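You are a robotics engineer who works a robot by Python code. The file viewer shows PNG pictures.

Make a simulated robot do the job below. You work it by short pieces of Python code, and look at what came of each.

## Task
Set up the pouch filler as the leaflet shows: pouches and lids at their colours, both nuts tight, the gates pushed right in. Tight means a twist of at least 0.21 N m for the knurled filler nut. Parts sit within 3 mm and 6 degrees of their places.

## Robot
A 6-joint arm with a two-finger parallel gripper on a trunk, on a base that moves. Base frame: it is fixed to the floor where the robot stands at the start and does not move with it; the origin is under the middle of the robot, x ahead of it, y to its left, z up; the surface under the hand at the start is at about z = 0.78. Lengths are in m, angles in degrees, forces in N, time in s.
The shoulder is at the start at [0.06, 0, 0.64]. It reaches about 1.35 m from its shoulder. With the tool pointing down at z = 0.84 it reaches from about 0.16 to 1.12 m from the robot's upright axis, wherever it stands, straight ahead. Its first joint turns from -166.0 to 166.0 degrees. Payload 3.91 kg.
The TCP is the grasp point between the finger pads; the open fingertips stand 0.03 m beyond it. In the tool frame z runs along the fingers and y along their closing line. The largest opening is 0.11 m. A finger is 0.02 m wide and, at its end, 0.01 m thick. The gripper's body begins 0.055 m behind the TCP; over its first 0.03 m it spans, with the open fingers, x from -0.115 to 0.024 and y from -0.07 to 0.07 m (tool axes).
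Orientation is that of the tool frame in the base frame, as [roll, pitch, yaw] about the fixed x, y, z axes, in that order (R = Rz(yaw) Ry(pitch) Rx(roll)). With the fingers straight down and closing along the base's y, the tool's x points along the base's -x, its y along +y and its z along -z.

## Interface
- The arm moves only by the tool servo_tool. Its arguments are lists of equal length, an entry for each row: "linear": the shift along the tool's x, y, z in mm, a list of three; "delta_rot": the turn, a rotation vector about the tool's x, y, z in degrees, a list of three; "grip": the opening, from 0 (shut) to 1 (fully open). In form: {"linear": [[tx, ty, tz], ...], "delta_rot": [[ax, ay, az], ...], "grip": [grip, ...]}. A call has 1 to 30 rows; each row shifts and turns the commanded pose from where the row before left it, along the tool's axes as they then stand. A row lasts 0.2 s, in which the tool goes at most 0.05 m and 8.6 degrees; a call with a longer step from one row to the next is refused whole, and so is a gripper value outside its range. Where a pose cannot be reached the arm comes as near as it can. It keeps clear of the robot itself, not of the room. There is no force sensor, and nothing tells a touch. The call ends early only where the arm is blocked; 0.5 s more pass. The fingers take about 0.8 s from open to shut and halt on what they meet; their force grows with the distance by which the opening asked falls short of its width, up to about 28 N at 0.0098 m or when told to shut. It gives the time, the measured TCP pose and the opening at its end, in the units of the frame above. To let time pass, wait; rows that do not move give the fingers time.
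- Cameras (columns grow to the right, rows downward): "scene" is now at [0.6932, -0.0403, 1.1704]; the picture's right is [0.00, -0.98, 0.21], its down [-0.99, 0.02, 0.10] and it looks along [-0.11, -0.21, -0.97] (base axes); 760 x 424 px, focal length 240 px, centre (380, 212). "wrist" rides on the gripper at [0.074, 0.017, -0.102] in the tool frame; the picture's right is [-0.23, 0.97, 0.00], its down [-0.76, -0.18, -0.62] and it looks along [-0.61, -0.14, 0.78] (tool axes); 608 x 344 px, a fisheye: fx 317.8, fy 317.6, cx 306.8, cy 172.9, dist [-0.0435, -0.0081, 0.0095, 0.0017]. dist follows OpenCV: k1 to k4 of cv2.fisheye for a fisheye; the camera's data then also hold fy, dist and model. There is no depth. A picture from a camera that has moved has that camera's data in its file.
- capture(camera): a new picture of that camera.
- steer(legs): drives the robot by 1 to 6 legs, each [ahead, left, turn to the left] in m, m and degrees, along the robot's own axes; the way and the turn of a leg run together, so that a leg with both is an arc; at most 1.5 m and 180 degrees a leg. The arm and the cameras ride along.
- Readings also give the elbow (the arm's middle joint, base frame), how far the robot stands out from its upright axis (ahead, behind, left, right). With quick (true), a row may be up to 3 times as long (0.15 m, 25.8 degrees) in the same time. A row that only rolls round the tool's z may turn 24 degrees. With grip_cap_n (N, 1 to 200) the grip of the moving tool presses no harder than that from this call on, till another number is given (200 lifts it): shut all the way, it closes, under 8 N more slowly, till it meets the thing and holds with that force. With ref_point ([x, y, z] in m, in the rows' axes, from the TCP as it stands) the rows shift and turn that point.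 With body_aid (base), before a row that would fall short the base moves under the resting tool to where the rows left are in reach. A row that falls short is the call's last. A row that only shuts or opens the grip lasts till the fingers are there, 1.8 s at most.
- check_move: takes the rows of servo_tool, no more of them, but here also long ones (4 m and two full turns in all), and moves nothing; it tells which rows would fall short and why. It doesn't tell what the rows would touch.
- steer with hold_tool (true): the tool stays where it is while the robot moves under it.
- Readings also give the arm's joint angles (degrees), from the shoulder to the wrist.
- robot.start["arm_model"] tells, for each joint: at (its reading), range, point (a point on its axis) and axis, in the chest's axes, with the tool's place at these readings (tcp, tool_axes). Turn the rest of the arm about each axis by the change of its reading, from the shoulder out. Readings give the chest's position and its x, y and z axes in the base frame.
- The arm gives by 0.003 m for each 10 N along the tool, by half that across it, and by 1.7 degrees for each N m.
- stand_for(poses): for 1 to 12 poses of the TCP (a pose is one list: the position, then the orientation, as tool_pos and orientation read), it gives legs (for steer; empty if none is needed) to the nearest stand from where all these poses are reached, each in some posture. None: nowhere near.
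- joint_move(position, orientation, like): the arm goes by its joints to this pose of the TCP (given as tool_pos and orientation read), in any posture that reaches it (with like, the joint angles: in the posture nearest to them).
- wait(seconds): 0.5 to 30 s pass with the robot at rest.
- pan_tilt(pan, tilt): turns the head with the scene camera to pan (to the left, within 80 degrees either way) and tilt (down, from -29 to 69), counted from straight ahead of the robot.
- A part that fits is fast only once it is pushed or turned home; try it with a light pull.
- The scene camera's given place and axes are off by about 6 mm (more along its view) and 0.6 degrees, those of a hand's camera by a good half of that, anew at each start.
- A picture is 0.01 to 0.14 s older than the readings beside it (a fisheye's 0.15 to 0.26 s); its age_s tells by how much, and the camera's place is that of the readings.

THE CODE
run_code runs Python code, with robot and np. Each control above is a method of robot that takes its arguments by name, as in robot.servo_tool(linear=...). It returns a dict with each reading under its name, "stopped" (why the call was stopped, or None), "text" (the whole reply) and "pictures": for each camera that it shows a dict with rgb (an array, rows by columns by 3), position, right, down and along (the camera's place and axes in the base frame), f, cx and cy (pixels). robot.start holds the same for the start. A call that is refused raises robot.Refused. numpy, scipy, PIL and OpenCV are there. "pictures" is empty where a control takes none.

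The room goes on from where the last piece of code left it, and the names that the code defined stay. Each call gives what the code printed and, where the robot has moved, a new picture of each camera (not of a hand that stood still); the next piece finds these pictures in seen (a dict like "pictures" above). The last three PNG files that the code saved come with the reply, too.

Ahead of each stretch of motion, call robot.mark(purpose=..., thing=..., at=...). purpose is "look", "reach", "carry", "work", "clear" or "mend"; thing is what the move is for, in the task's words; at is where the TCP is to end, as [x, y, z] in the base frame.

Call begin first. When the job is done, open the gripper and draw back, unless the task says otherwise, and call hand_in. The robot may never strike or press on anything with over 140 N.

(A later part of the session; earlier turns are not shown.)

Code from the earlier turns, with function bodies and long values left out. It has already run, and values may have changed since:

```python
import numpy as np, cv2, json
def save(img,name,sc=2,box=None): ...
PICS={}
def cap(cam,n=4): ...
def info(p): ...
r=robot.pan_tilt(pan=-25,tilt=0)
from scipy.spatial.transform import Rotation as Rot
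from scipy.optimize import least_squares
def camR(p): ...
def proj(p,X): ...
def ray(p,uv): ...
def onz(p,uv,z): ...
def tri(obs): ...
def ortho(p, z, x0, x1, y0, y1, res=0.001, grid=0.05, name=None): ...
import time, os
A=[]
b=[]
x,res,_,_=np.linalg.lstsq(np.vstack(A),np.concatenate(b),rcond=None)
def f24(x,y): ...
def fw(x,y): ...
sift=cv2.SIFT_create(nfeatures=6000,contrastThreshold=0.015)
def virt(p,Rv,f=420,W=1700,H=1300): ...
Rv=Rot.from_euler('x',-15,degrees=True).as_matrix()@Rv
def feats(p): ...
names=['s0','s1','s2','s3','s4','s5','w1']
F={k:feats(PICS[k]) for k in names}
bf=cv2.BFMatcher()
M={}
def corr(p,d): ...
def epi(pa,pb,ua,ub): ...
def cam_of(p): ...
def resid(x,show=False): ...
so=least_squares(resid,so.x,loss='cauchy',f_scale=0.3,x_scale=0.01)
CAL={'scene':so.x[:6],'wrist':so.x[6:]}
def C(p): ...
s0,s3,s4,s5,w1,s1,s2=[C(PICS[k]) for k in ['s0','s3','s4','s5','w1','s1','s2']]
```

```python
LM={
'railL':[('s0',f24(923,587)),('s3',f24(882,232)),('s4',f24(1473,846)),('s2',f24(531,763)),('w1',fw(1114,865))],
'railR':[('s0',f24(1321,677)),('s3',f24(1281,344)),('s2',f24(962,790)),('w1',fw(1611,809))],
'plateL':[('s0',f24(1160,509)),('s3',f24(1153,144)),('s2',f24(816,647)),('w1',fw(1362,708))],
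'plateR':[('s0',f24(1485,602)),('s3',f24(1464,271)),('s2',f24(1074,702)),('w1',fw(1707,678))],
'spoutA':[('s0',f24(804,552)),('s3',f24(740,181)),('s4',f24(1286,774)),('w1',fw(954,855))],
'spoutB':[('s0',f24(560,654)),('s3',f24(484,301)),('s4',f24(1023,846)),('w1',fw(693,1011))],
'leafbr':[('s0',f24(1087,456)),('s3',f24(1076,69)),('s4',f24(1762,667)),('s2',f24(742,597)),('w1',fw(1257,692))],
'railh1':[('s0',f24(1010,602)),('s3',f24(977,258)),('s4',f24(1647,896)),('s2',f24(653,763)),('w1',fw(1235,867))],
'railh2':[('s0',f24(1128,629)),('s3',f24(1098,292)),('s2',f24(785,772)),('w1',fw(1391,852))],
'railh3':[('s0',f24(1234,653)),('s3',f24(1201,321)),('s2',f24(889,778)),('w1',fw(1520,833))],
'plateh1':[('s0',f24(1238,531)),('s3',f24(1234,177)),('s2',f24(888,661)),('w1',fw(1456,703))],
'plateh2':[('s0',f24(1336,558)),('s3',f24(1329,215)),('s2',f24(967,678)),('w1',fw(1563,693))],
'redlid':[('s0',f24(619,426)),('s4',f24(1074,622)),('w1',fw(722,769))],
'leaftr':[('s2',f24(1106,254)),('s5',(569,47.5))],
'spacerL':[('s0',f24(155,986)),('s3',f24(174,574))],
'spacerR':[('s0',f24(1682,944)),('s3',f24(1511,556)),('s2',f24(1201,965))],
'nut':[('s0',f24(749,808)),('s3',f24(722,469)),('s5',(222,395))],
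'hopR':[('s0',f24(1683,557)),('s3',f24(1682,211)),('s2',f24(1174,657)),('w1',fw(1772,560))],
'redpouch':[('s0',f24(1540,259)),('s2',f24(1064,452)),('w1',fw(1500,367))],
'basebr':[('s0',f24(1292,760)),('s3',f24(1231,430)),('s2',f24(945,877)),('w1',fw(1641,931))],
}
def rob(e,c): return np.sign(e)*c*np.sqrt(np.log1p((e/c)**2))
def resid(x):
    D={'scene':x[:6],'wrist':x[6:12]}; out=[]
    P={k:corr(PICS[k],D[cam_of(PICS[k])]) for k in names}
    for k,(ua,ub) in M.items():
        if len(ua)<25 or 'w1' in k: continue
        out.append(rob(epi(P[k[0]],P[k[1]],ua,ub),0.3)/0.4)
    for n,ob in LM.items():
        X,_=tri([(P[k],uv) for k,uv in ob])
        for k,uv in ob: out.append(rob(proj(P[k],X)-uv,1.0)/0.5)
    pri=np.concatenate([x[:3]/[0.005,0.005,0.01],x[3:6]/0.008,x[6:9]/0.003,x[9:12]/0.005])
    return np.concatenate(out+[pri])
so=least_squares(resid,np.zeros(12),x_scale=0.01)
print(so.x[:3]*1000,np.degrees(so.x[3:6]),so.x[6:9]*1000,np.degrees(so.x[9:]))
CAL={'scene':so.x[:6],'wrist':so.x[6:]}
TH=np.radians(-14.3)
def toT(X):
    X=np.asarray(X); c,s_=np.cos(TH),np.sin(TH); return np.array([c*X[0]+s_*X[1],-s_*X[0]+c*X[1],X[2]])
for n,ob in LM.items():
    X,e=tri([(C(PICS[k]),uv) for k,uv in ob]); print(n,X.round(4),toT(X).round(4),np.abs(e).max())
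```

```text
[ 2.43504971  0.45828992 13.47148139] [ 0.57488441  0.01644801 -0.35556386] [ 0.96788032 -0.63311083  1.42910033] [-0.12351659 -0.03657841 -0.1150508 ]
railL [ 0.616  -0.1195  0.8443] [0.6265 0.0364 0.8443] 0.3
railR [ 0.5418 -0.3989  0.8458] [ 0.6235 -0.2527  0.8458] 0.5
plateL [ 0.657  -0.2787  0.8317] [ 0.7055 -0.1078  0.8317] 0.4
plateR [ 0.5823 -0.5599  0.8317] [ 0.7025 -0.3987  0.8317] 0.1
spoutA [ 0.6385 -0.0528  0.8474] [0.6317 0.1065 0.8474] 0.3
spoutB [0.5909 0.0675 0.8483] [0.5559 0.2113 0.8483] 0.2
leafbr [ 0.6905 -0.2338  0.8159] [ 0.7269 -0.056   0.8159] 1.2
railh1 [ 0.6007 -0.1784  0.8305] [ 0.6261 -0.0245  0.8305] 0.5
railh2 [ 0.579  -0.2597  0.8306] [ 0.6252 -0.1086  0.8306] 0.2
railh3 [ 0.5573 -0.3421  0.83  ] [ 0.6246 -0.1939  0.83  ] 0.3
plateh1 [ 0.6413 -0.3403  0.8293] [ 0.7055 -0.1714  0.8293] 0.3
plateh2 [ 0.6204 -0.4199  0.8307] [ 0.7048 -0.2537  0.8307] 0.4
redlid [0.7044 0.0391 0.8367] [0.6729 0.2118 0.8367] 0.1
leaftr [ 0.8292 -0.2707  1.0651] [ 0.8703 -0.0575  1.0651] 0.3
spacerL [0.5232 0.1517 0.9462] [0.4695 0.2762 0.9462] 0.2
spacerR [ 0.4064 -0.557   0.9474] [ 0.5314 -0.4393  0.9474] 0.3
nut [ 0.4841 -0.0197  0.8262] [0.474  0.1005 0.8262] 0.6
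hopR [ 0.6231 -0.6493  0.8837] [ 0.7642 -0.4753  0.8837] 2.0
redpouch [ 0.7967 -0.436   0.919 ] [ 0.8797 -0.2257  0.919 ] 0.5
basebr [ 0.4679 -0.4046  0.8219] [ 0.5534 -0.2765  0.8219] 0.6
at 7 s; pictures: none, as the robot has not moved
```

```python
TH=np.radians(-14.9); RT=Rot.from_euler('z',TH).as_matrix()   # table frame -> base frame
def toT(X): return np.asarray(X,float)@RT
def toB(X): return np.asarray(X,float)@RT.T
def TP(p):
    q=dict(p)
    for k in ('position','right','down','along'): q[k]=toT(p[k])
    return q
R0=np.diag([-1.,1,-1])
def ori(yaw=0,tilt=0,roll=0):
    return Rot.from_euler('z',yaw,degrees=True).as_matrix()@Rot.from_euler('y',-tilt,degrees=True).as_matrix()@Rot.from_euler('x',roll,degrees=True).as_matrix()@R0
def unori(R):
    z,y,x=Rot.from_matrix(R@R0.T).as_euler('ZYX',degrees=True); return np.array([z,-y,x])
def pose_of(r): return toT(r['tool_pos']), RT.T@Rot.from_euler('xyz',r['orientation'],degrees=True).as_matrix()
ST={'r':r,'grip':1.0}
ST['p'],ST['R']=pose_of(r)
def plan(wps,v=0.035,w=6.5,p0=None,Rs=None,g0=None,ease=True):
    # wps: list of (pos,R,grip[,v]); returns list of poses, one per row
    p=ST['p'] if p0 is None else p0; R=ST['R'] if Rs is None else Rs; g=ST['grip'] if g0 is None else g0
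    segs=[]
    for wp in wps:
        q=p if wp[0] is None else np.array(wp[0],float); Q=R if wp[1] is None else wp[1]
        gg=g if (len(wp)<3 or wp[2] is None) else wp[2]; vv=wp[3] if len(wp)>3 else v
        rv=Rot.from_matrix(R.T@Q).as_rotvec()
        n=max(np.linalg.norm(q-p)/vv,np.degrees(np.linalg.norm(rv))/w,1e-3)
        segs.append((p,R,g,q,rv,gg,n)); p,R,g=q,Q,gg
    out=[]
    for i,(p,R,g,q,rv,gg,n) in enumerate(segs):
        a0=0.5 if (ease and i==0 and n>1.5) else None; a1=0.5 if (ease and i==len(segs)-1 and n>1.5) else None
        ex=(0.5 if a0 else 0)+(0.5 if a1 else 0)
        N=int(np.ceil(n+ex-1e-6)); st=np.ones(N)
        if a0: st[0]=0.5
        if a1: st[-1]=0.5
        for t in np.cumsum(st)/st.sum():
            out.append((p+(q-p)*t,R@Rot.from_rotvec(rv*t).as_matrix(),g+(gg-g)*t))
    return out
def rows_of(ps,p=None,R=None):
    p=ST['p'] if p is None else p; R=ST['R'] if R is None else R; L=[];D=[];G=[]
    for q,Q,g in ps:
        L.append((R.T@(q-p)*1000).round(4).tolist()); D.append(np.degrees(Rot.from_matrix(R.T@Q).as_rotvec()).round(5).tolist()); G.append(float(np.clip(g,0,1))); p,R=q,Q
    return L,D,G
def report(r):
    p,R=pose_of(r)
    print('t=%.1f'%r['clock'],'tcp',p.round(4),'ypr',unori(R).round(2),'err_mm',((p-ST['p'])*1000).round(1),'w',r['grip_width'],'J',r['joint angles'],'STOP: %s'%r['stopped'] if r['stopped'] else '')
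def run(ps,**kw):
    for i in range(0,len(ps),30):
        ch=ps[i:i+30]; L,D,G=rows_of(ch)
        r=robot.servo_tool(linear=L,delta_rot=D,grip=G,**kw)
        ST['p'],ST['R'],ST['grip']=ch[-1]; ST['r']=r
        if r['stopped']:
            report(r); print(r['text']); ST['p'],ST['R']=pose_of(r); raise RuntimeError('stopped')
    report(r); return r
def go(wps,v=0.035,w=6.5,**kw): return run(plan(wps,v,w),**kw)
def mark(purpose,thing,at): robot.mark(purpose=purpose,thing=thing,at=[round(float(x),4) for x in toB(at)])
for k in list(PICS): PICS[k]=TP(PICS[k]); PICS[k]['tool']=(ST['p'].copy(),ST['R'].copy()); PICS[k]['stop']=0
NS=[5]
def snap(n=3,cams=('scene','wrist')):
    NS[0]+=1; i=NS[0]; out=[]
    for c in cams:
        p=TP(cap(c,n)); p['tool']=pose_of(ST['r']); p['stop']=i; p['head']=ST['r']['head pan, tilt']; p['cmd']=(ST['p'].copy(),ST['R'].copy()); PICS[c[0]+str(i)]=p; out.append(c[0]+str(i))
    print('pics',out); return out
print(ST['p'],unori(ST['R']))
mark('reach','blue pouch',[0.60,-0.11,1.14])
r=go([([0.60,-0.11,1.14],ori(0,0),1.0)])
print(r['text']); print(r['pictures'].keys())
snap(); info(PICS['s6']); info2=0
```

```text
[0.57844922 0.13456279 1.1365    ] [ 1.49000000e+01 -0.00000000e+00  6.36110936e-15]
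t=10.5 tcp [ 0.5996 -0.1125  1.1409] ypr [ 0.1 -0.  -0. ] err_mm [-0.4 -2.5  0.9] w 0.1097 J [28.2, -3.0, 0.0, 86.0, 0.0, 96.8, -13.6] 
clock: 10.5
tool_pos: [0.5505, -0.2629, 1.1409]
orientation: [-180.0, 0.0, 165.2]
grip_width: 0.1097
joint angles: [28.2, -3.0, 0.0, 86.0, 0.0, 96.8, -13.6]
elbow: [0.0705, -0.0058, 1.2314]
joints allow a turn about the tool's z of: [180.0, -150.0]
robot x, y, heading: [0.0005, 0.0038, -0.0]
stands out: [0.676, 0.305, 0.305, 0.36]
chest position: [0.061, 0.0001, 0.6396]
chest axes: [[1.0, 0.0, -0.0025], [0.0, 1.0, 0.0008], [0.0025, -0.0008, 1.0]]
head pan, tilt: [-24.9, 0.0]
dict_keys([])
pics ['s6', 'w6']
Traceback (most recent call last):
  File "code11", line 66, in <module>
    snap(); info(PICS['s6']); info2=0
            ~~~~^^^^^^^^^^^^
  File "code4", line 9, in info
    def info(p): print({kk:(np.round(vv,4).tolist() if kk not in('rgb','model') else 0) for kk,vv in p.items()})
                            ~~~~~~~~^^^^^^
ValueError: setting an array element with a sequence. The requested array has an inhomogeneous shape after 2 dimensions. The detected shape was (2, 3) + inhomogeneous part.
at 11 s; pictures: scene, wrist
```

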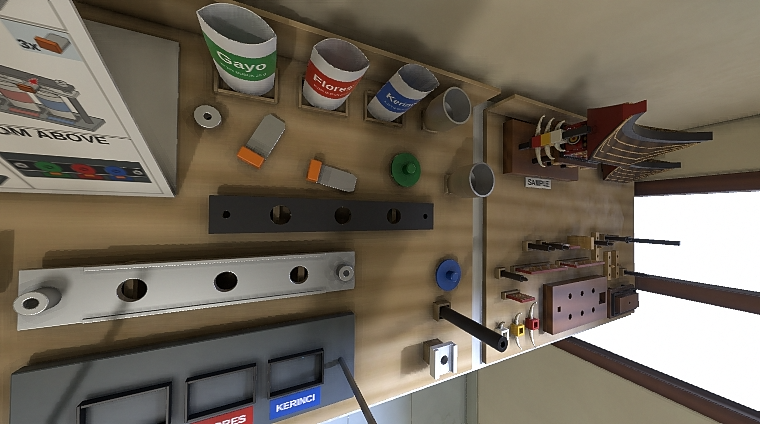

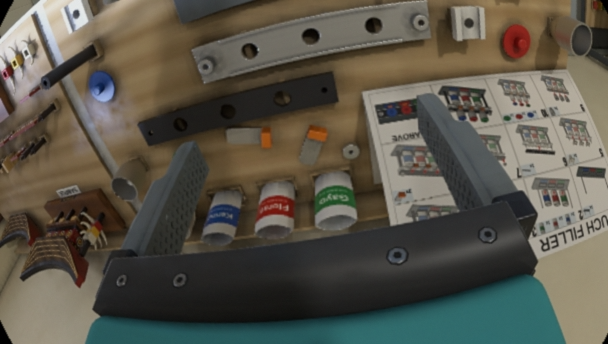

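```python
def info(p): print({kk:np.round(p[kk],4).tolist() for kk in ('position','right','down','along')})
def intool(p):
    t,R=p['tool']; return ((p['position']-t)@R*1000).round(2), np.degrees(Rot.from_matrix(R.T@camR(p)).as_rotvec()).round(2)
for k in ['s5','s6','w0','w1','w6']: print(k,intool(PICS[k]))
q=robot.capture(camera='scene'); print(q.keys())
save(PICS['s6']['rgb'],'a.png',3.4,(0,0,530,424))
save(PICS['w6']['rgb'][::-1,::-1],'b.png',3,(0,60,608,344))
```

```text
s5 (array([-110.1,  -41.4,  -42.5]), array([ 19.41,  19.6 , -88.48]))
s6 (array([-109.95,  -39.94,  -42.3 ]), array([ 19.57,  19.5 , -88.59]))
w0 (array([  73.1,   15.9, -103.4]), array([-27.35, -34.53,  98.73]))
w1 (array([  72.8,   15.8, -103.3]), array([-27.31, -34.49,  98.74]))
w6 (array([  73.73,   15.58, -101.5 ]), array([-27.52, -34.5 ,  98.59]))
dict_keys(['stopped', 'text', 'taken', 'pictures'])
at 11 s; pictures: a.png, b.png
```

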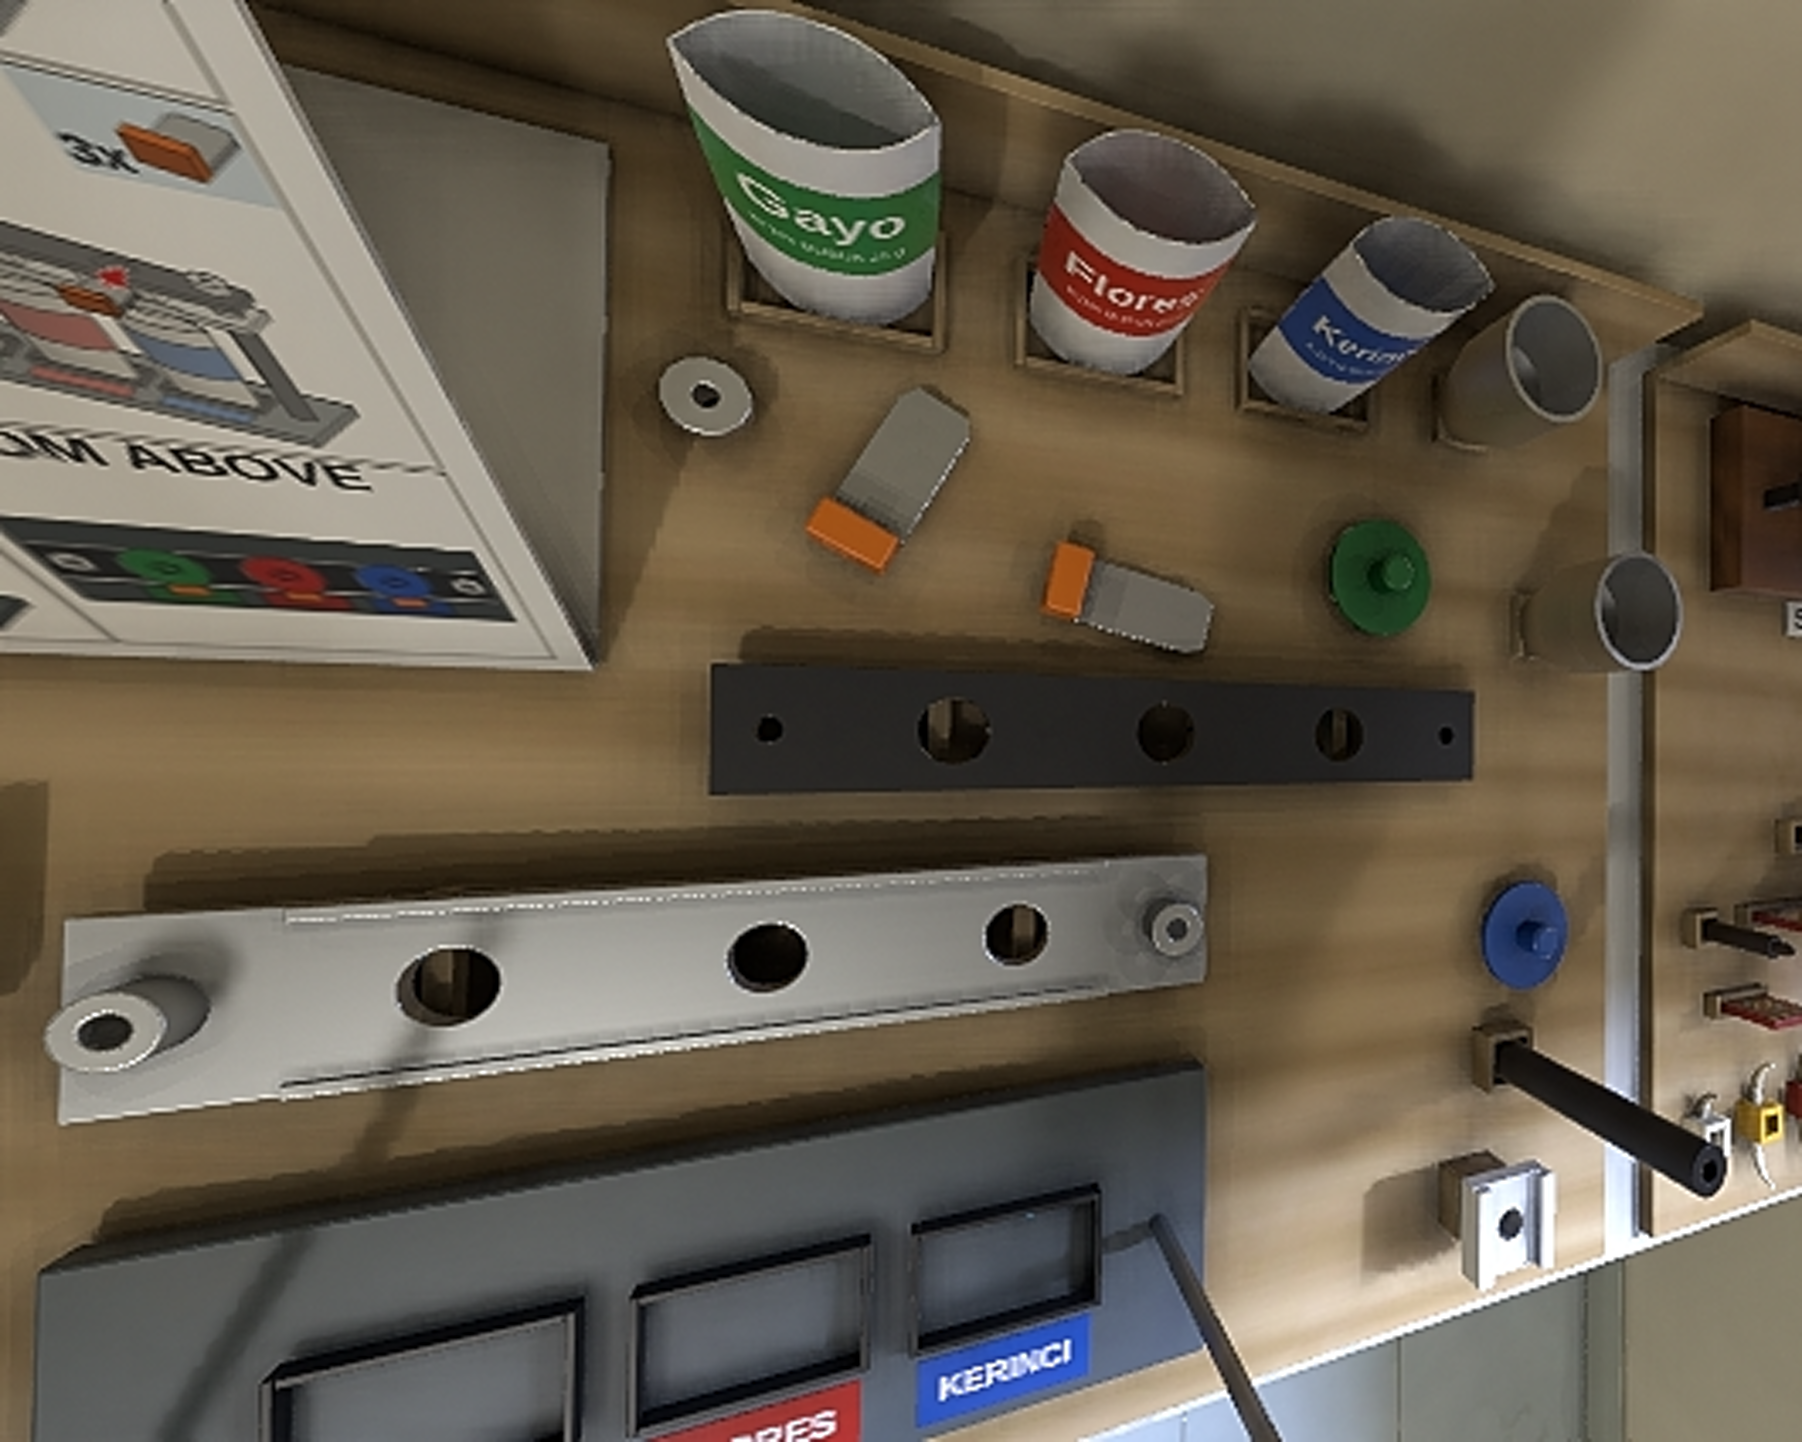

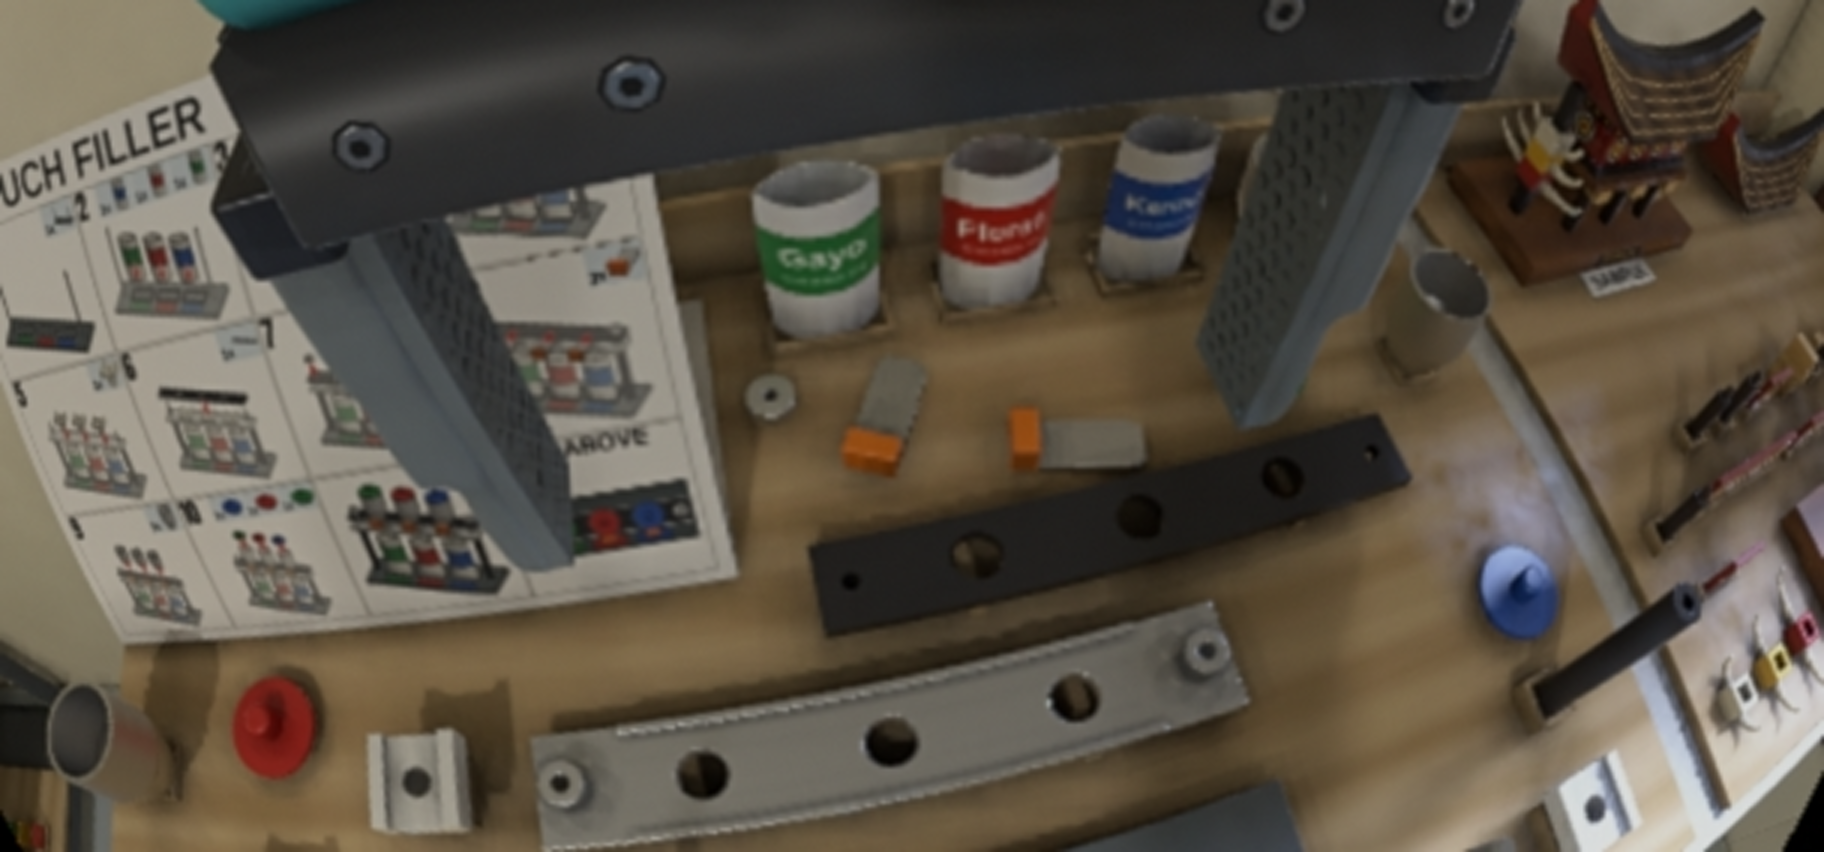

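```python
mark('look','filler base',ST['p'])
r=robot.pan_tilt(pan=0,tilt=22); ST['r']=r; report(r); print(r['head pan, tilt'],r['stands out'])
p=TP(cap('scene',3)); p['tool']=pose_of(r); p['stop']=6; p['head']=r['head pan, tilt']; PICS['s6b']=p
print(intool(p))
for k,h in dict(s0=(-12.1,6.1),s1=(0.1,-28.6),s2=(-37.9,-5.0),s3=(-15.2,31.0),s4=(19.9,-8.0),s5=(-24.9,0.0)).items(): PICS[k]['head']=list(h)
save(p['rgb'],'a.png',2.4)
```

```text
t=11.8 tcp [ 0.5995 -0.1133  1.1405] ypr [ 0.1 -0.  -0. ] err_mm [-0.5 -3.3  0.5] w 0.1097 J [28.3, -3.0, 0.0, 85.9, 0.0, 96.9, -13.6] 
[-0.1, 22.1] [0.669, 0.305, 0.305, 0.334]
(array([-72.18,   0.45, -32.  ]), array([-17.2 ,  17.4 , -88.91]))
at 12 s; pictures: scene, wrist, a.png
```

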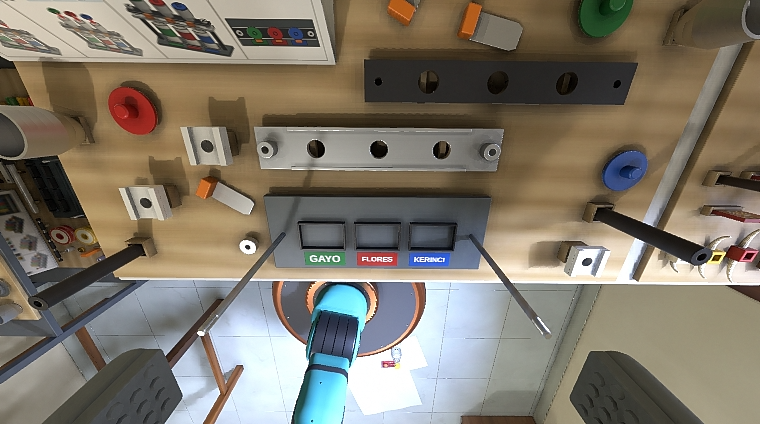

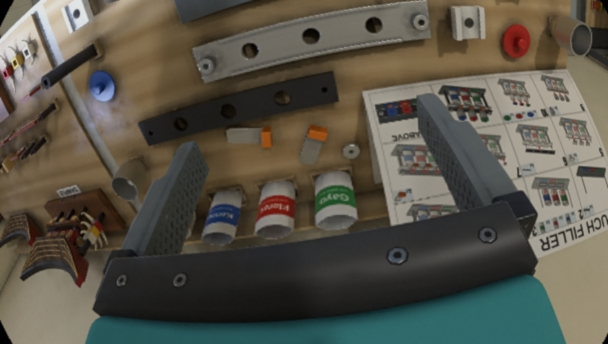

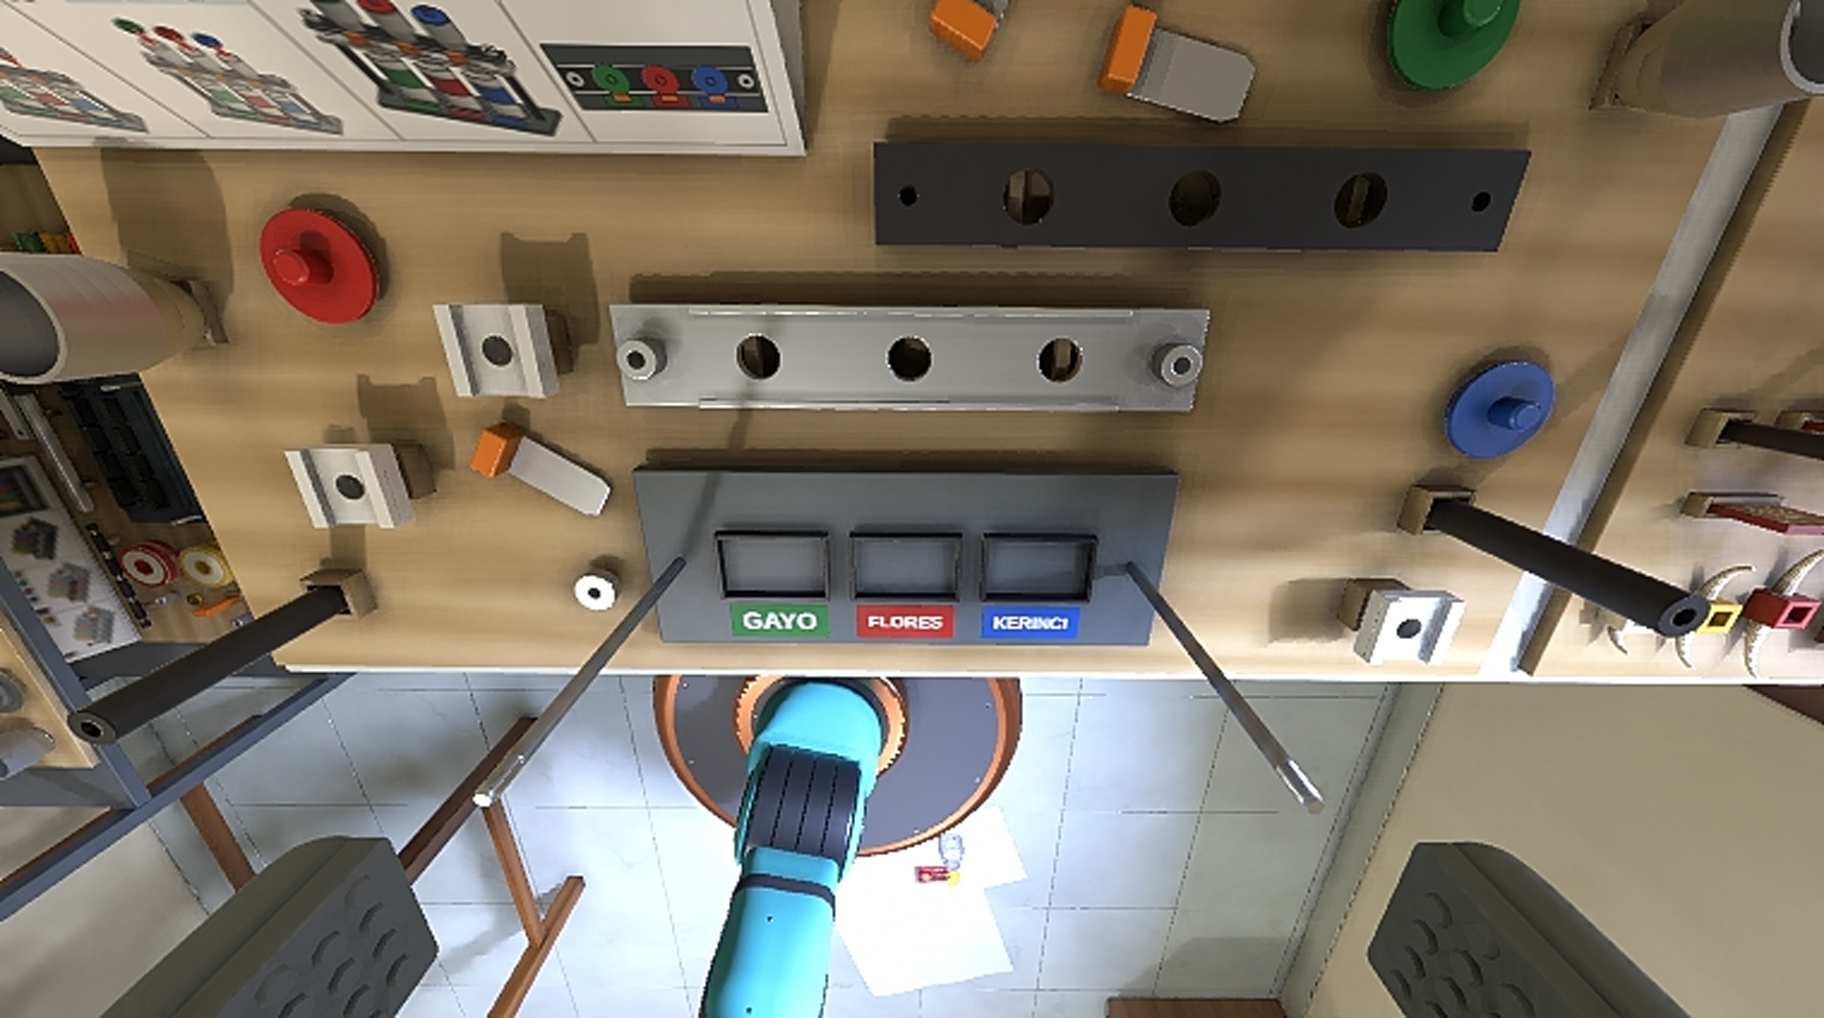

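```python
del PICS['s6b']; snap()
PICS['w0']['head']=[0,0]; PICS['w1']['head']=[0,0]
def rv2R(v): return Rot.from_rotvec(v).as_matrix()
RH0=np.array([[0,-1,0],[1,0,0],[0,0,1.]]).T
def headFK(h,piv=np.zeros(3)):
    R=RH0@Rot.from_euler('y',-h[0],degrees=True).as_matrix()@Rot.from_euler('x',-h[1],degrees=True).as_matrix()
    return np.array([-0.0852,-0.001,-0.1296])+piv+R@np.array([0,-0.025,0.0959]),R
for k in ['s0','s1','s2','s3','s4','s5','s6','s7']:
    t,R=headFK(PICS[k]['head']); T,RR=PICS[k]['tool']
    print(k,(((PICS[k]['position']-T)@RR-t)*1000).round(1),np.degrees(Rot.from_matrix(R.T@RR.T@camR(PICS[k])).as_rotvec()).round(2))
for k in ['w1','w6','w7']: print(k,intool(PICS[k]),PICS[k]['position'])
a=cv2.cvtColor(PICS['w6']['rgb'],cv2.COLOR_RGB2GRAY)[0:100,150:450].astype(np.float32); b=cv2.cvtColor(PICS['w7']['rgb'],cv2.COLOR_RGB2GRAY)[0:100,150:450].astype(np.float32)
print(cv2.findTransformECC(a,b,np.eye(2,3,dtype=np.float32),cv2.MOTION_TRANSLATION))
```

```text
pics ['s7', 'w7']
s0 [ 0.3 -0.1 -0.1] [-0.01  0.04 -0.01]
s1 [ 0.2 -0.1  0.2] [-0.14  0.03 -0.03]
s2 [ 0.2 -0.1  0. ] [-0.1   0.02 -0.07]
s3 [ 0.1 -0.1 -0.1] [-0.09  0.04 -0.02]
s4 [ 0.1 -0.   0.1] [-0.1  -0.    0.03]
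s5 [ 0.1 -0.   0.1] [-0.11 -0.03 -0.05]
s6 [0.3 1.4 0.3] [ 0.08 -0.   -0.12]
s7 [ 0.1  1.6 -0.7] [ 0.05  0.06 -0.13]
w1 (array([  72.8,   15.8, -103.3]), array([-27.31, -34.49,  98.74])) [0.50403435 0.13111227 1.2398    ]
w6 (array([  73.73,   15.58, -101.5 ]), array([-27.52, -34.5 ,  98.59])) [ 0.52583633 -0.09705356  1.2424    ]
w7 (array([  72.87,   16.64, -100.8 ]), array([-27.54, -34.54,  98.66])) [ 0.52658372 -0.09675121  1.2413    ]
(0.9927875612893307, array([[ 1.        ,  0.        ,  0.24945691],
       [ 0.        ,  1.        , -0.30588332]], dtype=float32))
at 12 s; pictures: none, as the robot has not moved
```

```python
from scipy.ndimage import map_coordinates, gaussian_filter1d
from scipy.sparse import lil_matrix
WT0=np.array([0.0735,0.0163,-0.102]); WR0=rv2R(np.radians([-27.45,-34.51,98.66]))
K={'w':np.zeros(6),'s':np.array([0.0024,0.0005,0.008,0.01,0,-0.006]),'piv':np.zeros(3),'head':{}}
SP={}   # stop -> (pos,R) of the tool, refined
def hkey(p): return tuple(np.round(p['head'],0))
HN={}
def cam_in_tool(p,K=K):
    if cam_of(p)=='wrist': t,R=WT0,WR0; d=K['w']
    else:
        hk=hkey(p); HN.setdefault(hk,np.array(p['head'],float))
        t,R=headFK(HN[hk]+K['head'].get(hk,np.zeros(2)),K['piv']); d=K['s']
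    return t+R@d[:3],R@rv2R(d[3:])
def withpose(p,T,RR,K=K):
    t,R=cam_in_tool(p,K); q=dict(p); q['position']=T+RR@t; q['right'],q['down'],q['along']=(RR@R).T; return q
def readpose(stop):
    ps=[p for p in PICS.values() if p['stop']==stop]; Ts=[ps[0]['tool'][0]]; Rs=[ps[0]['tool'][1]]; done=set()
    for p in ps:
        c=cam_of(p)
        if c in done: continue
        done.add(c)
        t,R=(WT0,WR0) if c=='wrist' else headFK(p['head'])
        RR=camR(p)@R.T; Rs.append(RR); Ts.append(p['position']-ps[0]['tool'][1]@t)
    return np.mean(Ts,0),Rot.from_matrix(np.array(Rs)).mean().as_matrix()
def P(k):
    p=PICS[k]
    if p['stop'] not in SP: SP[p['stop']]=readpose(p['stop'])
    return withpose(p,*SP[p['stop']])
def circ(c,r,n=40,nrm=(0,0,1),a0=0,a1=360):
    nrm=np.array(nrm,float); nrm/=np.linalg.norm(nrm); e1=np.cross([0,1,0],nrm); e1/=np.linalg.norm(e1); e2=np.cross(nrm,e1)
    t=np.radians(np.linspace(a0,a1,n,endpoint=False))
    return np.array(c)+r*(np.cos(t)[:,None]*e1+np.sin(t)[:,None]*e2)
def edges(p,uv,nn,rng=2.5,pol=0,sig=0.6):
    ts=np.arange(-rng-2,rng+2.01,0.25); xy=uv[:,None,:]+ts[None,:,None]*nn[:,None,:]
    img=p['rgb']; h,w=img.shape[:2]
    pr=cv2.remap(img.astype(np.float32),xy[...,0].astype(np.float32)-PXO,xy[...,1].astype(np.float32)-PXO,cv2.INTER_CUBIC,borderMode=cv2.BORDER_REPLICATE)
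    g=gaussian_filter1d(pr,sig/0.25,axis=1,order=1)*4
    m=np.sqrt((g**2).mean(2)) if pol==0 else np.maximum(pol*g.mean(2),0)
    pk=np.zeros_like(m); pk[:,1:-1]=(m[:,1:-1]>=m[:,:-2])&(m[:,1:-1]>m[:,2:])
    sc=m*pk*np.exp(-0.5*(ts/(rng*0.9))**2)*(abs(ts)<=rng)
    i=np.clip(sc.argmax(1),1,len(ts)-2); j=np.arange(len(uv))
    a,b,c=m[j,i-1],m[j,i],m[j,i+1]; off=ts[i]+0.25*np.clip(0.5*(a-c)/(a-2*b+c-1e-9),-1,1)
    ok=(sc[j,i]>0)&(uv[:,0]>3)&(uv[:,0]<w-4)&(uv[:,1]>3)&(uv[:,1]<h-4)
    return off,b*ok
PXO=0.0
def fitcirc(p,c,r,rngs=(3,1.5,1.2),pol=0,nrm=(0,0,1),arc=(0,360),fixr=False,sh0=(0,0)):
    sh=np.array(sh0,float); dr=0.
    for rng in rngs:
        X=circ(c,r+dr,48,nrm,*arc); uv=proj(p,X); uo=proj(p,circ(c,r+dr+0.0005,48,nrm,*arc)); ut=proj(p,circ(c,r+dr,48,nrm,arc[0]+1,arc[1]+1))-uv
        nn=np.stack([ut[:,1],-ut[:,0]],-1); nn/=np.linalg.norm(nn,axis=1,keepdims=True)+1e-12
        k=np.sum((uo-uv)*nn,1)/0.0005; nn*=np.sign(k)[:,None]; k=abs(k)
        off,st=edges(p,uv+sh,nn,rng,pol); ok=st>2
        if ok.sum()<20: return None
        A=np.column_stack([nn,k/1000*(0 if fixr else 1)]); w0=np.minimum(st/np.median(st[ok]),1)*ok; w=w0.copy()
        for it in range(6):
            x=np.linalg.lstsq(np.vstack([A*w[:,None],[0,0,0.05]]),np.append(off*w,0),rcond=None)[0]; e=off-A@x; w=w0/np.sqrt(1+(e/0.3)**2)
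        sh+=x[:2]; dr+=x[2]/1000
    return dict(uv=proj(p,c)+sh,sh=sh,r=r+dr,rms=float(np.median(abs(e[ok]))),n=int(ok.sum()))
OBS={}  # name -> {pic:(uv,sigma)}
def f34(x,y): return ((x+0.5)/3.4-0.5,(y+0.5)/3.4-0.5)
def fw6(x,y): return fw(x,y+180)
add={'railL':[('s6',f34(105,1032)),('w6',fw6(560,783)),('s7',f24(636,360))],'railR':[('s6',f34(1177,930)),('w6',fw6(1207,651)),('s7',f24(1180,366))],
'plateL':[('s6',f34(769,729)),('w6',fw6(850,581)),('s7',f24(908,196))],'plateR':[('s6',f34(1445,736)),('w6',fw6(1372,453)),('s7',f24(1481,202))],
'spoutA':[('w6',fw6(417,782)),('s7',f24(496,350))],'spoutB':[('s7',f24(349,486))],'leafbr':[('s6',f34(594,667)),('w6',fw6(736,577)),('s7',f24(804,154))],
'railh1':[('s6',f34(449,985)),('w6',fw6(703,775)),('s7',f24(758,357))],'railh2':[('s6',f34(768,957)),('w6',fw6(891,742)),('s7',f24(909,358))],'railh3':[('s6',f34(1016,934)),('w6',fw6(1074,697)),('s7',f24(1060,359))],
'plateh1':[('s6',f34(954,731)),('w6',fw6(976,555)),('s7',f24(1028,197))],'plateh2':[('s6',f34(1166,733)),('w6',fw6(1139,516)),('s7',f24(1195,198))],'plateh3':[('s6',f34(1339,734)),('w6',fw6(1282,478)),('s7',f24(1360,200)),('s0',f24(1424,584))],
'spacerR':[('s6',f34(1709,1170)),('w6',fw6(1688,601)),('s7',f24(1685,615))],'spacerL':[('s7',f24(91,726))],'nut':[('s7',f24(594,593))],
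'nut2':[('s6',f34(705,396)),('w6',fw6(771,396))],'spoutC':[('s6',f34(1511,1225)),('w6',fw6(1595,808)),('s7',f24(1408,629)),('s0',f24(1447,922))],
'hopR':[('s6',f34(1639,612)),('w6',fw6(1450,284))]}
for n in set(LM)|set(add):
    if n in('redpouch','leaftr'): continue
    OBS[n]={k:(np.array(uv,float),1.0 if n in('hopR','leafbr','basebr') else 0.5) for k,uv in LM.get(n,[])+add.get(n,[])}
XL={}
def BA(stops=None,calib=True,names=None,verbose=True,fixed=()):
    names=[n for n in (names or OBS) if len(OBS[n])>=2 or n in fixed]
    pics=sorted({k for n in names for k in OBS[n]})
    for k in pics: P(k)
    if stops is None: stops=sorted({PICS[k]['stop'] for k in pics})
    RP={s_:readpose(s_) for s_ in stops}
    hks=sorted({hkey(PICS[k]) for k in pics if k[0]=='s'}) if calib else []
    free=[n for n in names if n not in fixed]
    for n in free:
        if n not in XL: XL[n]=tri([(P(k),o[0]) for k,o in OBS[n].items()])[0]
    x0=[]
    if calib: x0+=[K['w'],K['s'],K['piv']]+[K['head'].get(h,np.zeros(2))*0.01 for h in hks]
    x0+=[np.concatenate([SP[s_][0]-RP[s_][0],Rot.from_matrix(SP[s_][1]@RP[s_][1].T).as_rotvec()]) for s_ in stops]+[XL[n] for n in free]
    x0=np.concatenate(x0)
    byp={k:[n for n in names if k in OBS[n]] for k in pics}
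    UV={k:np.array([OBS[n][k][0] for n in byp[k]]) for k in pics}; SG={k:np.array([OBS[n][k][1] for n in byp[k]])[:,None] for k in pics}
    def unpack(x):
        i=0; KK=K; pri=[]
        if calib:
            KK={'w':x[:6],'s':x[6:12],'piv':x[12:15],'head':dict(K['head'])}; i=15
            pri+=[x[:3]/0.003,x[3:6]/0.006,x[6:9]/[0.005,0.005,0.009],x[9:12]/0.01,x[12:15]/0.0015]
            for h in hks: KK['head'][h]=x[i:i+2]*100; pri.append(x[i:i+2]*100/0.07); i+=2
        S=dict(SP)
        for s_ in stops:
            S[s_]=(RP[s_][0]+x[i:i+3],rv2R(x[i+3:i+6])@RP[s_][1]); pri+=[x[i:i+3]/0.0006,x[i+3:i+6]/0.0012]; i+=6
        X=dict(XL)
        for n in free: X[n]=x[i:i+3]; i+=3
        return KK,S,X,pri
    def f(x,raw=False):
        KK,S,X,pri=unpack(x); out=[]; E={}
        for k in pics:
            e=proj(withpose(PICS[k],*S[PICS[k]['stop']],KK),np.array([X[n] for n in byp[k]]))-UV[k]; E[k]=e
            out.append(rob(e/SG[k],2.5).ravel())
        return E if raw else np.concatenate(out+pri)
    so=least_squares(f,x0,x_scale=0.001,max_nfev=25,method='lm' if False else 'trf')
    KK,S,X,_=unpack(so.x); K.update(KK); SP.update(S); XL.update(X); E=f(so.x,True)
    if verbose:
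        if calib:
            sd=np.sqrt(np.diag(np.linalg.inv(so.jac.T@so.jac)))
            print('w',(K['w'][:3]*1000).round(2),np.degrees(K['w'][3:]).round(2),'sd',(sd[:3]*1000).round(1),'s',(K['s'][:3]*1000).round(2),np.degrees(K['s'][3:]).round(2),'sd',(sd[6:9]*1000).round(1),'piv',(K['piv']*1000).round(1))
        print({k:round(float(np.sqrt((e**2).mean())),2) for k,e in E.items() if PICS[k]['stop'] in stops})
        for s_ in stops[-4:]: print('stop',s_,((SP[s_][0]-RP[s_][0])*1000).round(1),np.degrees(Rot.from_matrix(SP[s_][1]@RP[s_][1].T).as_rotvec()).round(2))
    return E,byp
E,byp=BA()
for n in sorted(XL): print(n,XL[n].round(4))
```

```text
w [-0.24 -2.78 -2.1 ] [ 0.1  -0.07  0.14] sd [1.6 1.7 1.6] s [ 2.82 -0.45 17.76] [ 0.58 -0.12 -0.35] sd [1.1 0.8 0.8] piv [-0.7 -0.1 -0. ]
{'s0': 0.25, 's2': 0.29, 's3': 0.21, 's4': 0.22, 's5': 0.3, 's6': 0.23, 's7': 0.22, 'w1': 0.54, 'w6': 0.24}
stop 0 [-0.  -0.1 -0.3] [-0.01  0.01 -0.05]
stop 6 [-0.   0.2 -0.2] [ 0.01 -0.    0.01]
stop 7 [ 0.  -0.1  0.6] [ 0.02 -0.    0.03]
basebr [ 0.5517 -0.2894  0.8016]
hopR [ 0.7734 -0.493   0.8683]
leafbr [ 0.7311 -0.0569  0.797 ]
nut [0.4649 0.104  0.8063]
nut2 [ 0.8322 -0.0908  0.8063]
plateL [ 0.7097 -0.1126  0.8108]
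plateR [ 0.7089 -0.4171  0.8105]
plateh1 [ 0.7095 -0.1764  0.8114]
plateh2 [ 0.7099 -0.2649  0.8103]
plateh3 [ 0.7097 -0.3535  0.8093]
railL [0.6255 0.0388 0.827 ]
railR [ 0.6246 -0.2663  0.8247]
railh1 [ 0.6256 -0.0255  0.8111]
railh2 [ 0.6254 -0.1137  0.8105]
railh3 [ 0.6255 -0.2017  0.8109]
redlid [0.6723 0.2218 0.82  ]
spacerL [0.4592 0.2877 0.9325]
spacerR [ 0.529  -0.4665  0.93  ]
spoutA [0.6305 0.112  0.8314]
spoutB [0.5507 0.2202 0.8319]
spoutC [ 0.4576 -0.4433  0.8318]
at 12 s; pictures: none, as the robot has not moved
```

```python
RAD={'railL':0.0045,'railR':0.0045,'plateL':0.0042,'plateR':0.0042,'plateh1':0.0125,'plateh2':0.0125,'plateh3':0.0125,'railh1':0.012,'railh2':0.012,'railh3':0.012,'nut':0.004,'nut2':0.004,'spoutA':0.008,'spoutB':0.008,'spoutC':0.008,'spacerL':0.0045,'spacerR':0.0045,'hopR':0.029}
POL={n:1 for n in RAD}; POL['hopR']=0
def refine(n,pics=None,sig=0.2,maxsh=2.5,verbose=True,rngs=(2.5,1.5,1.2)):
    out=[]
    for k in (pics or list(OBS[n])):
        f=fitcirc(P(k),XL[n],RAD[n],pol=POL.get(n,0),rngs=rngs)
        if f and np.linalg.norm(f['sh'])<maxsh and f['rms']<0.3 and f['n']>=36:
            OBS.setdefault(n,{})[k]=(f['uv'],sig+f['rms']); out.append('%s %.1f,%.1f r%.1f e%.2f'%(k,*f['sh'],f['r']*1000,f['rms']))
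        else: out.append(k+' X')
    if verbose: print(n,' | '.join(out))
OBS0={n:dict(o) for n,o in OBS.items()}
for n in RAD: refine(n)
for dc in (0,-0.5):
    for k,p in PICS.items():
        if k[0]=='s': p['cx']=380+dc; p['cy']=212+dc
    E,byp=BA()
```

```text
railL s0 0.1,-0.1 r4.7 e0.08 | s3 0.3,0.3 r4.6 e0.10 | s4 0.1,-0.1 r4.7 e0.10 | s2 0.3,0.0 r4.7 e0.09 | w1 -0.2,0.3 r4.3 e0.08 | s6 -0.1,0.4 r5.0 e0.09 | w6 0.1,0.2 r4.3 e0.07 | s7 0.1,0.1 r4.9 e0.08
railR s0 1.0,0.1 r4.6 e0.08 | s3 0.8,0.3 r4.5 e0.07 | s2 0.7,-0.0 r4.5 e0.11 | w1 -0.5,0.8 r4.1 e0.08 | s6 0.2,-0.0 r4.6 e0.15 | w6 -0.2,0.7 r4.2 e0.10 | s7 0.6,-0.0 r4.7 e0.08
plateL s0 -0.1,-0.3 r4.4 e0.08 | s3 0.1,0.0 r4.6 e0.08 | s2 0.1,-0.2 r4.4 e0.08 | w1 -0.1,0.4 r4.1 e0.04 | s6 0.3,-0.2 r4.3 e0.18 | w6 0.1,0.3 r4.2 e0.04 | s7 -0.1,0.1 r4.5 e0.13
plateR s0 -0.2,-0.4 r4.4 e0.06 | s3 -0.0,0.1 r4.4 e0.07 | s2 0.1,-0.3 r4.0 e0.08 | w1 -0.0,0.2 r4.1 e0.07 | s6 -0.1,-0.4 r4.4 e0.08 | w6 -0.3,0.5 r3.5 e0.17 | s7 -0.0,-0.3 r4.6 e0.11
plateh1 s0 -0.2,-0.3 r13.1 e0.11 | s3 0.1,0.1 r13.0 e0.16 | s2 0.0,-0.2 r13.0 e0.10 | w1 -0.5,0.3 r11.9 e0.23 | s6 0.1,-0.3 r13.2 e0.18 | w6 0.3,0.2 r13.7 e0.25 | s7 -0.1,-0.2 r13.4 e0.15
plateh2 s0 -0.0,-0.0 r13.1 e0.08 | s3 0.0,0.4 r13.2 e0.11 | s2 0.0,-0.1 r13.1 e0.14 | w1 -0.1,0.1 r13.0 e0.08 | s6 -0.0,-0.1 r13.1 e0.15 | w6 -0.1,0.1 r13.0 e0.18 | s7 0.0,0.2 r13.3 e0.09
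plateh3 s6 0.1,0.0 r13.3 e0.07 | w6 -0.0,0.4 r13.0 e0.07 | s7 0.1,0.1 r13.4 e0.11 | s0 0.3,0.0 r13.1 e0.08
railh1 s0 -0.2,-0.1 r12.5 e0.15 | s3 -0.1,0.2 r12.4 e0.08 | s4 -0.5,-0.3 r12.5 e0.13 | s2 -0.1,0.1 r12.4 e0.11 | w1 0.1,0.0 r12.0 e0.09 | s6 -0.1,0.4 r12.7 e0.08 | w6 0.1,-0.1 r12.0 e0.10 | s7 -0.1,0.2 r12.5 e0.09
railh2 s0 0.0,-0.0 r12.5 e0.07 | s3 0.1,0.3 r12.4 e0.08 | s2 0.2,0.0 r12.4 e0.11 | w1 0.1,0.2 r11.9 e0.14 | s6 -0.1,0.4 r12.6 e0.09 | w6 -0.1,-0.1 r11.9 e0.11 | s7 0.1,0.2 r12.4 e0.12
railh3 s0 -0.1,-0.0 r12.4 e0.09 | s3 -0.2,0.4 r12.6 e0.06 | s2 0.0,0.0 r12.5 e0.06 | w1 -0.0,-0.2 r11.9 e0.08 | s6 0.1,0.3 r12.4 e0.16 | w6 -0.1,-0.5 r11.7 e0.13 | s7 0.1,0.2 r12.4 e0.14
nut s0 0.1,0.0 r4.4 e0.07 | s3 0.1,0.1 r4.4 e0.09 | s5 0.6,-0.1 r4.4 e0.09 | s7 -0.0,0.1 r4.2 e0.07
nut2 s6 -0.1,-0.2 r4.1 e0.08 | w6 -0.2,0.0 r3.3 e0.10
spoutA s0 -0.0,0.1 r7.9 e0.09 | s3 0.2,0.6 r7.8 e0.11 | s4 -0.2,0.0 r8.0 e0.09 | w1 0.1,0.0 r7.7 e0.07 | w6 0.1,-0.0 r7.6 e0.06 | s7 0.1,0.3 r8.0 e0.06
spoutB s0 0.1,0.1 r8.0 e0.10 | s3 0.3,0.4 r8.0 e0.08 | s4 -0.1,-0.0 r8.0 e0.08 | w1 X | s7 0.1,0.2 r7.9 e0.10
spoutC s6 0.2,-0.3 r7.7 e0.09 | w6 0.1,-0.4 r7.5 e0.07 | s7 -0.2,-0.2 r7.7 e0.07 | s0 -0.2,-0.3 r7.1 e0.16
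spacerL s0 -0.2,0.5 r4.8 e0.17 | s3 -0.3,0.7 r4.7 e0.09 | s7 -0.2,0.7 r4.3 e0.10
spacerR s0 0.0,0.1 r4.4 e0.06 | s3 -0.2,0.4 r4.7 e0.08 | s2 0.2,0.1 r4.5 e0.10 | s6 0.1,0.4 r4.3 e0.09 | w6 0.1,-0.3 r3.9 e0.09 | s7 -0.2,0.4 r4.6 e0.08
hopR s0 0.9,-0.8 r28.2 e0.26 | s3 1.2,-0.5 r28.3 e0.26 | s2 0.4,-0.9 r27.9 e0.28 | w1 -0.7,0.6 r28.3 e0.14 | s6 0.2,-0.1 r26.6 e0.09 | w6 0.6,0.8 r29.0 e0.20
w [-0.29 -2.18 -2.23] [ 0.23 -0.05  0.1 ] sd [1.4 1.5 1.4] s [ 2.45 -0.39 17.37] [ 0.55 -0.04 -0.33] sd [0.8 0.5 0.7] piv [-0.6  0.1  0.1]
{'s0': 0.11, 's2': 0.24, 's3': 0.16, 's4': 0.22, 's5': 0.1, 's6': 0.2, 's7': 0.11, 'w1': 0.27, 'w6': 0.21}
stop 0 [-0.1 -0.1 -0.4] [ 0.01  0.01 -0.03]
stop 6 [ 0.1  0.1 -0.2] [ 0.   -0.01  0.01]
stop 7 [-0.   0.   0.5] [ 0.01 -0.    0.02]
w [ 0.1  -2.23 -2.13] [ 0.19 -0.04  0.09] sd [1.4 1.5 1.4] s [ 1.35 -1.13 17.39] [ 0.61 -0.04 -0.34] sd [0.8 0.5 0.7] piv [-0.6 -0.   0.1]
{'s0': 0.11, 's2': 0.24, 's3': 0.16, 's4': 0.23, 's5': 0.07, 's6': 0.19, 's7': 0.1, 'w1': 0.26, 'w6': 0.21}
stop 0 [-0.1 -0.1 -0.3] [ 0.01  0.01 -0.04]
stop 6 [ 0.1  0.1 -0.2] [ 0.01 -0.01  0.02]
stop 7 [0.  0.  0.5] [ 0.   -0.    0.01]
at 12 s; pictures: none, as the robot has not moved
```

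```python
def T3(name,*ob):
    X,e=tri([(P(k),uv) for k,uv in ob]); print(name,X.round(4),np.abs(e).max()); return X
gl=T3('green L',('s6',f34(668,40)),('w6',fw6(754,190))); gr=T3('green R',('s6',f34(940,126)),('w6',fw6(879,174)))
rl=T3('red L',('s6',f34(1064,165)),('w6',fw6(945,165))); rr=T3('red R',('s6',f34(1255,210)),('w6',fw6(1058,147)))
bl=T3('blue L',('s6',f34(1351,241)),('w6',fw6(1121,142))); br=T3('blue R',('s6',f34(1494,287)),('w6',fw6(1217,127)))
T3('rodL tip',('s7',f24(484,799)),('s3',f24(892,645))); T3('rodL foot',('s7',f24(680,563)),('s3',f24(826,447)),('s0',f24(860,783)))
T3('rodR tip',('s7',f24(1314,804)),('s3',f24(1390,652))); T3('rodR foot',('s7',f24(1131,566)),('s3',f24(1180,497)),('s0',f24(1248,839)),('s6',f34(1157,1221)))
T3('frame g bl',('s7',f24(715,534)),('s0',f24(908,757)),('s6',f34(260,1380)))
T3('frame b br',('s7',f24(1097,537)),('s0',f24(1232,806)),('s6',f34(1100,1186)))
T3('frame b fr',('s7',f24(1088,601)),('s0',f24(1219,872)),('s6',f34(1101,1303)))
T3('base bl',('s7',f24(635,471)),('s0',f24(848,678)),('s6',f34(39,1275)))
T3('base fl',('s7',f24(663,641)),('s0',f24(803,873)),('s3',f24(779,525)))
T3('base fr',('s7',f24(1148,645)),('s0',f24(1248,919)),('s3',f24(1165,560)))
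T3('table corner',('s7',f24(272,665)),('s0',f24(224,862)),('s4',f24(764,966)))
T3('leaf tr',('s2',f24(1106,254)),('s5',(569,47.5)))
T3('leaf foot back',('s6',f34(610,146)),('w6',fw6(703,301)))
T3('backboard corner',('s6',f34(1703,303)),('s0',f24(1779,350)))
T3('holder g fr',('s6',f34(945,340)),('w6',fw6(890,321)))
T3('holder b fr',('s6',f34(1368,428)),('w6',fw6(1202,272)))
T3('hop2',('s6',f34(1553,357)),('s0',f24(1682,382)))
T3('hopL',('s0',f24(314,414)),('s4',f24(877,621)),('w6',fw6(78,733)))
T3('gate2 corner',('s6',f34(1212,607)),('s7',f24(1254,69)),('s0',f24(1367,481)))
ortho(P('s6'),0.907,0.80,1.02,-0.50,-0.04,0.0003,0.02,name='a.png');
```

```text
green L [ 0.8902 -0.1009  0.9076] 0.0
green R [ 0.8902 -0.1667  0.9048] 0.5
red L [ 0.89   -0.2028  0.9041] 0.3
red R [ 0.8979 -0.2706  0.8983] 0.4
blue L [ 0.9    -0.3118  0.894 ] 0.0
blue R [ 0.8885 -0.368   0.9081] 0.6
rodL tip [0.4897 0.0407 0.9981] 0.7
rodL foot [0.4903 0.0405 0.8076] 0.6
rodR tip [ 0.4882 -0.2657  0.996 ] 1.1
rodR foot [ 0.4898 -0.2638  0.8083] 0.3
frame g bl [0.5125 0.0146 0.8107] 2.0
frame b br [ 0.5135 -0.237   0.8119] 0.5
frame b fr [ 0.4671 -0.2361  0.8171] 0.5
base bl [0.5527 0.0639 0.8023] 2.0
base fl [0.4273 0.0616 0.8073] 0.4
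base fr [ 0.4257 -0.2864  0.8065] 0.2
table corner [0.3939 0.3661 0.7957] 0.5
leaf tr [ 0.8784 -0.0545  1.0582] 0.4
leaf foot back [ 0.9234 -0.058   0.7924] 0.7
backboard corner [ 0.9484 -0.553   0.8569] 0.2
holder g fr [ 0.8733 -0.1698  0.8004] 1.0
holder b fr [ 0.8698 -0.3751  0.799 ] 0.1
hop2 [ 0.8861 -0.431   0.8734] 0.9
hopL [0.6464 0.3203 0.8702] 1.0
gate2 corner [ 0.7723 -0.2915  0.794 ] 1.2
at 12 s; pictures: a.png
```

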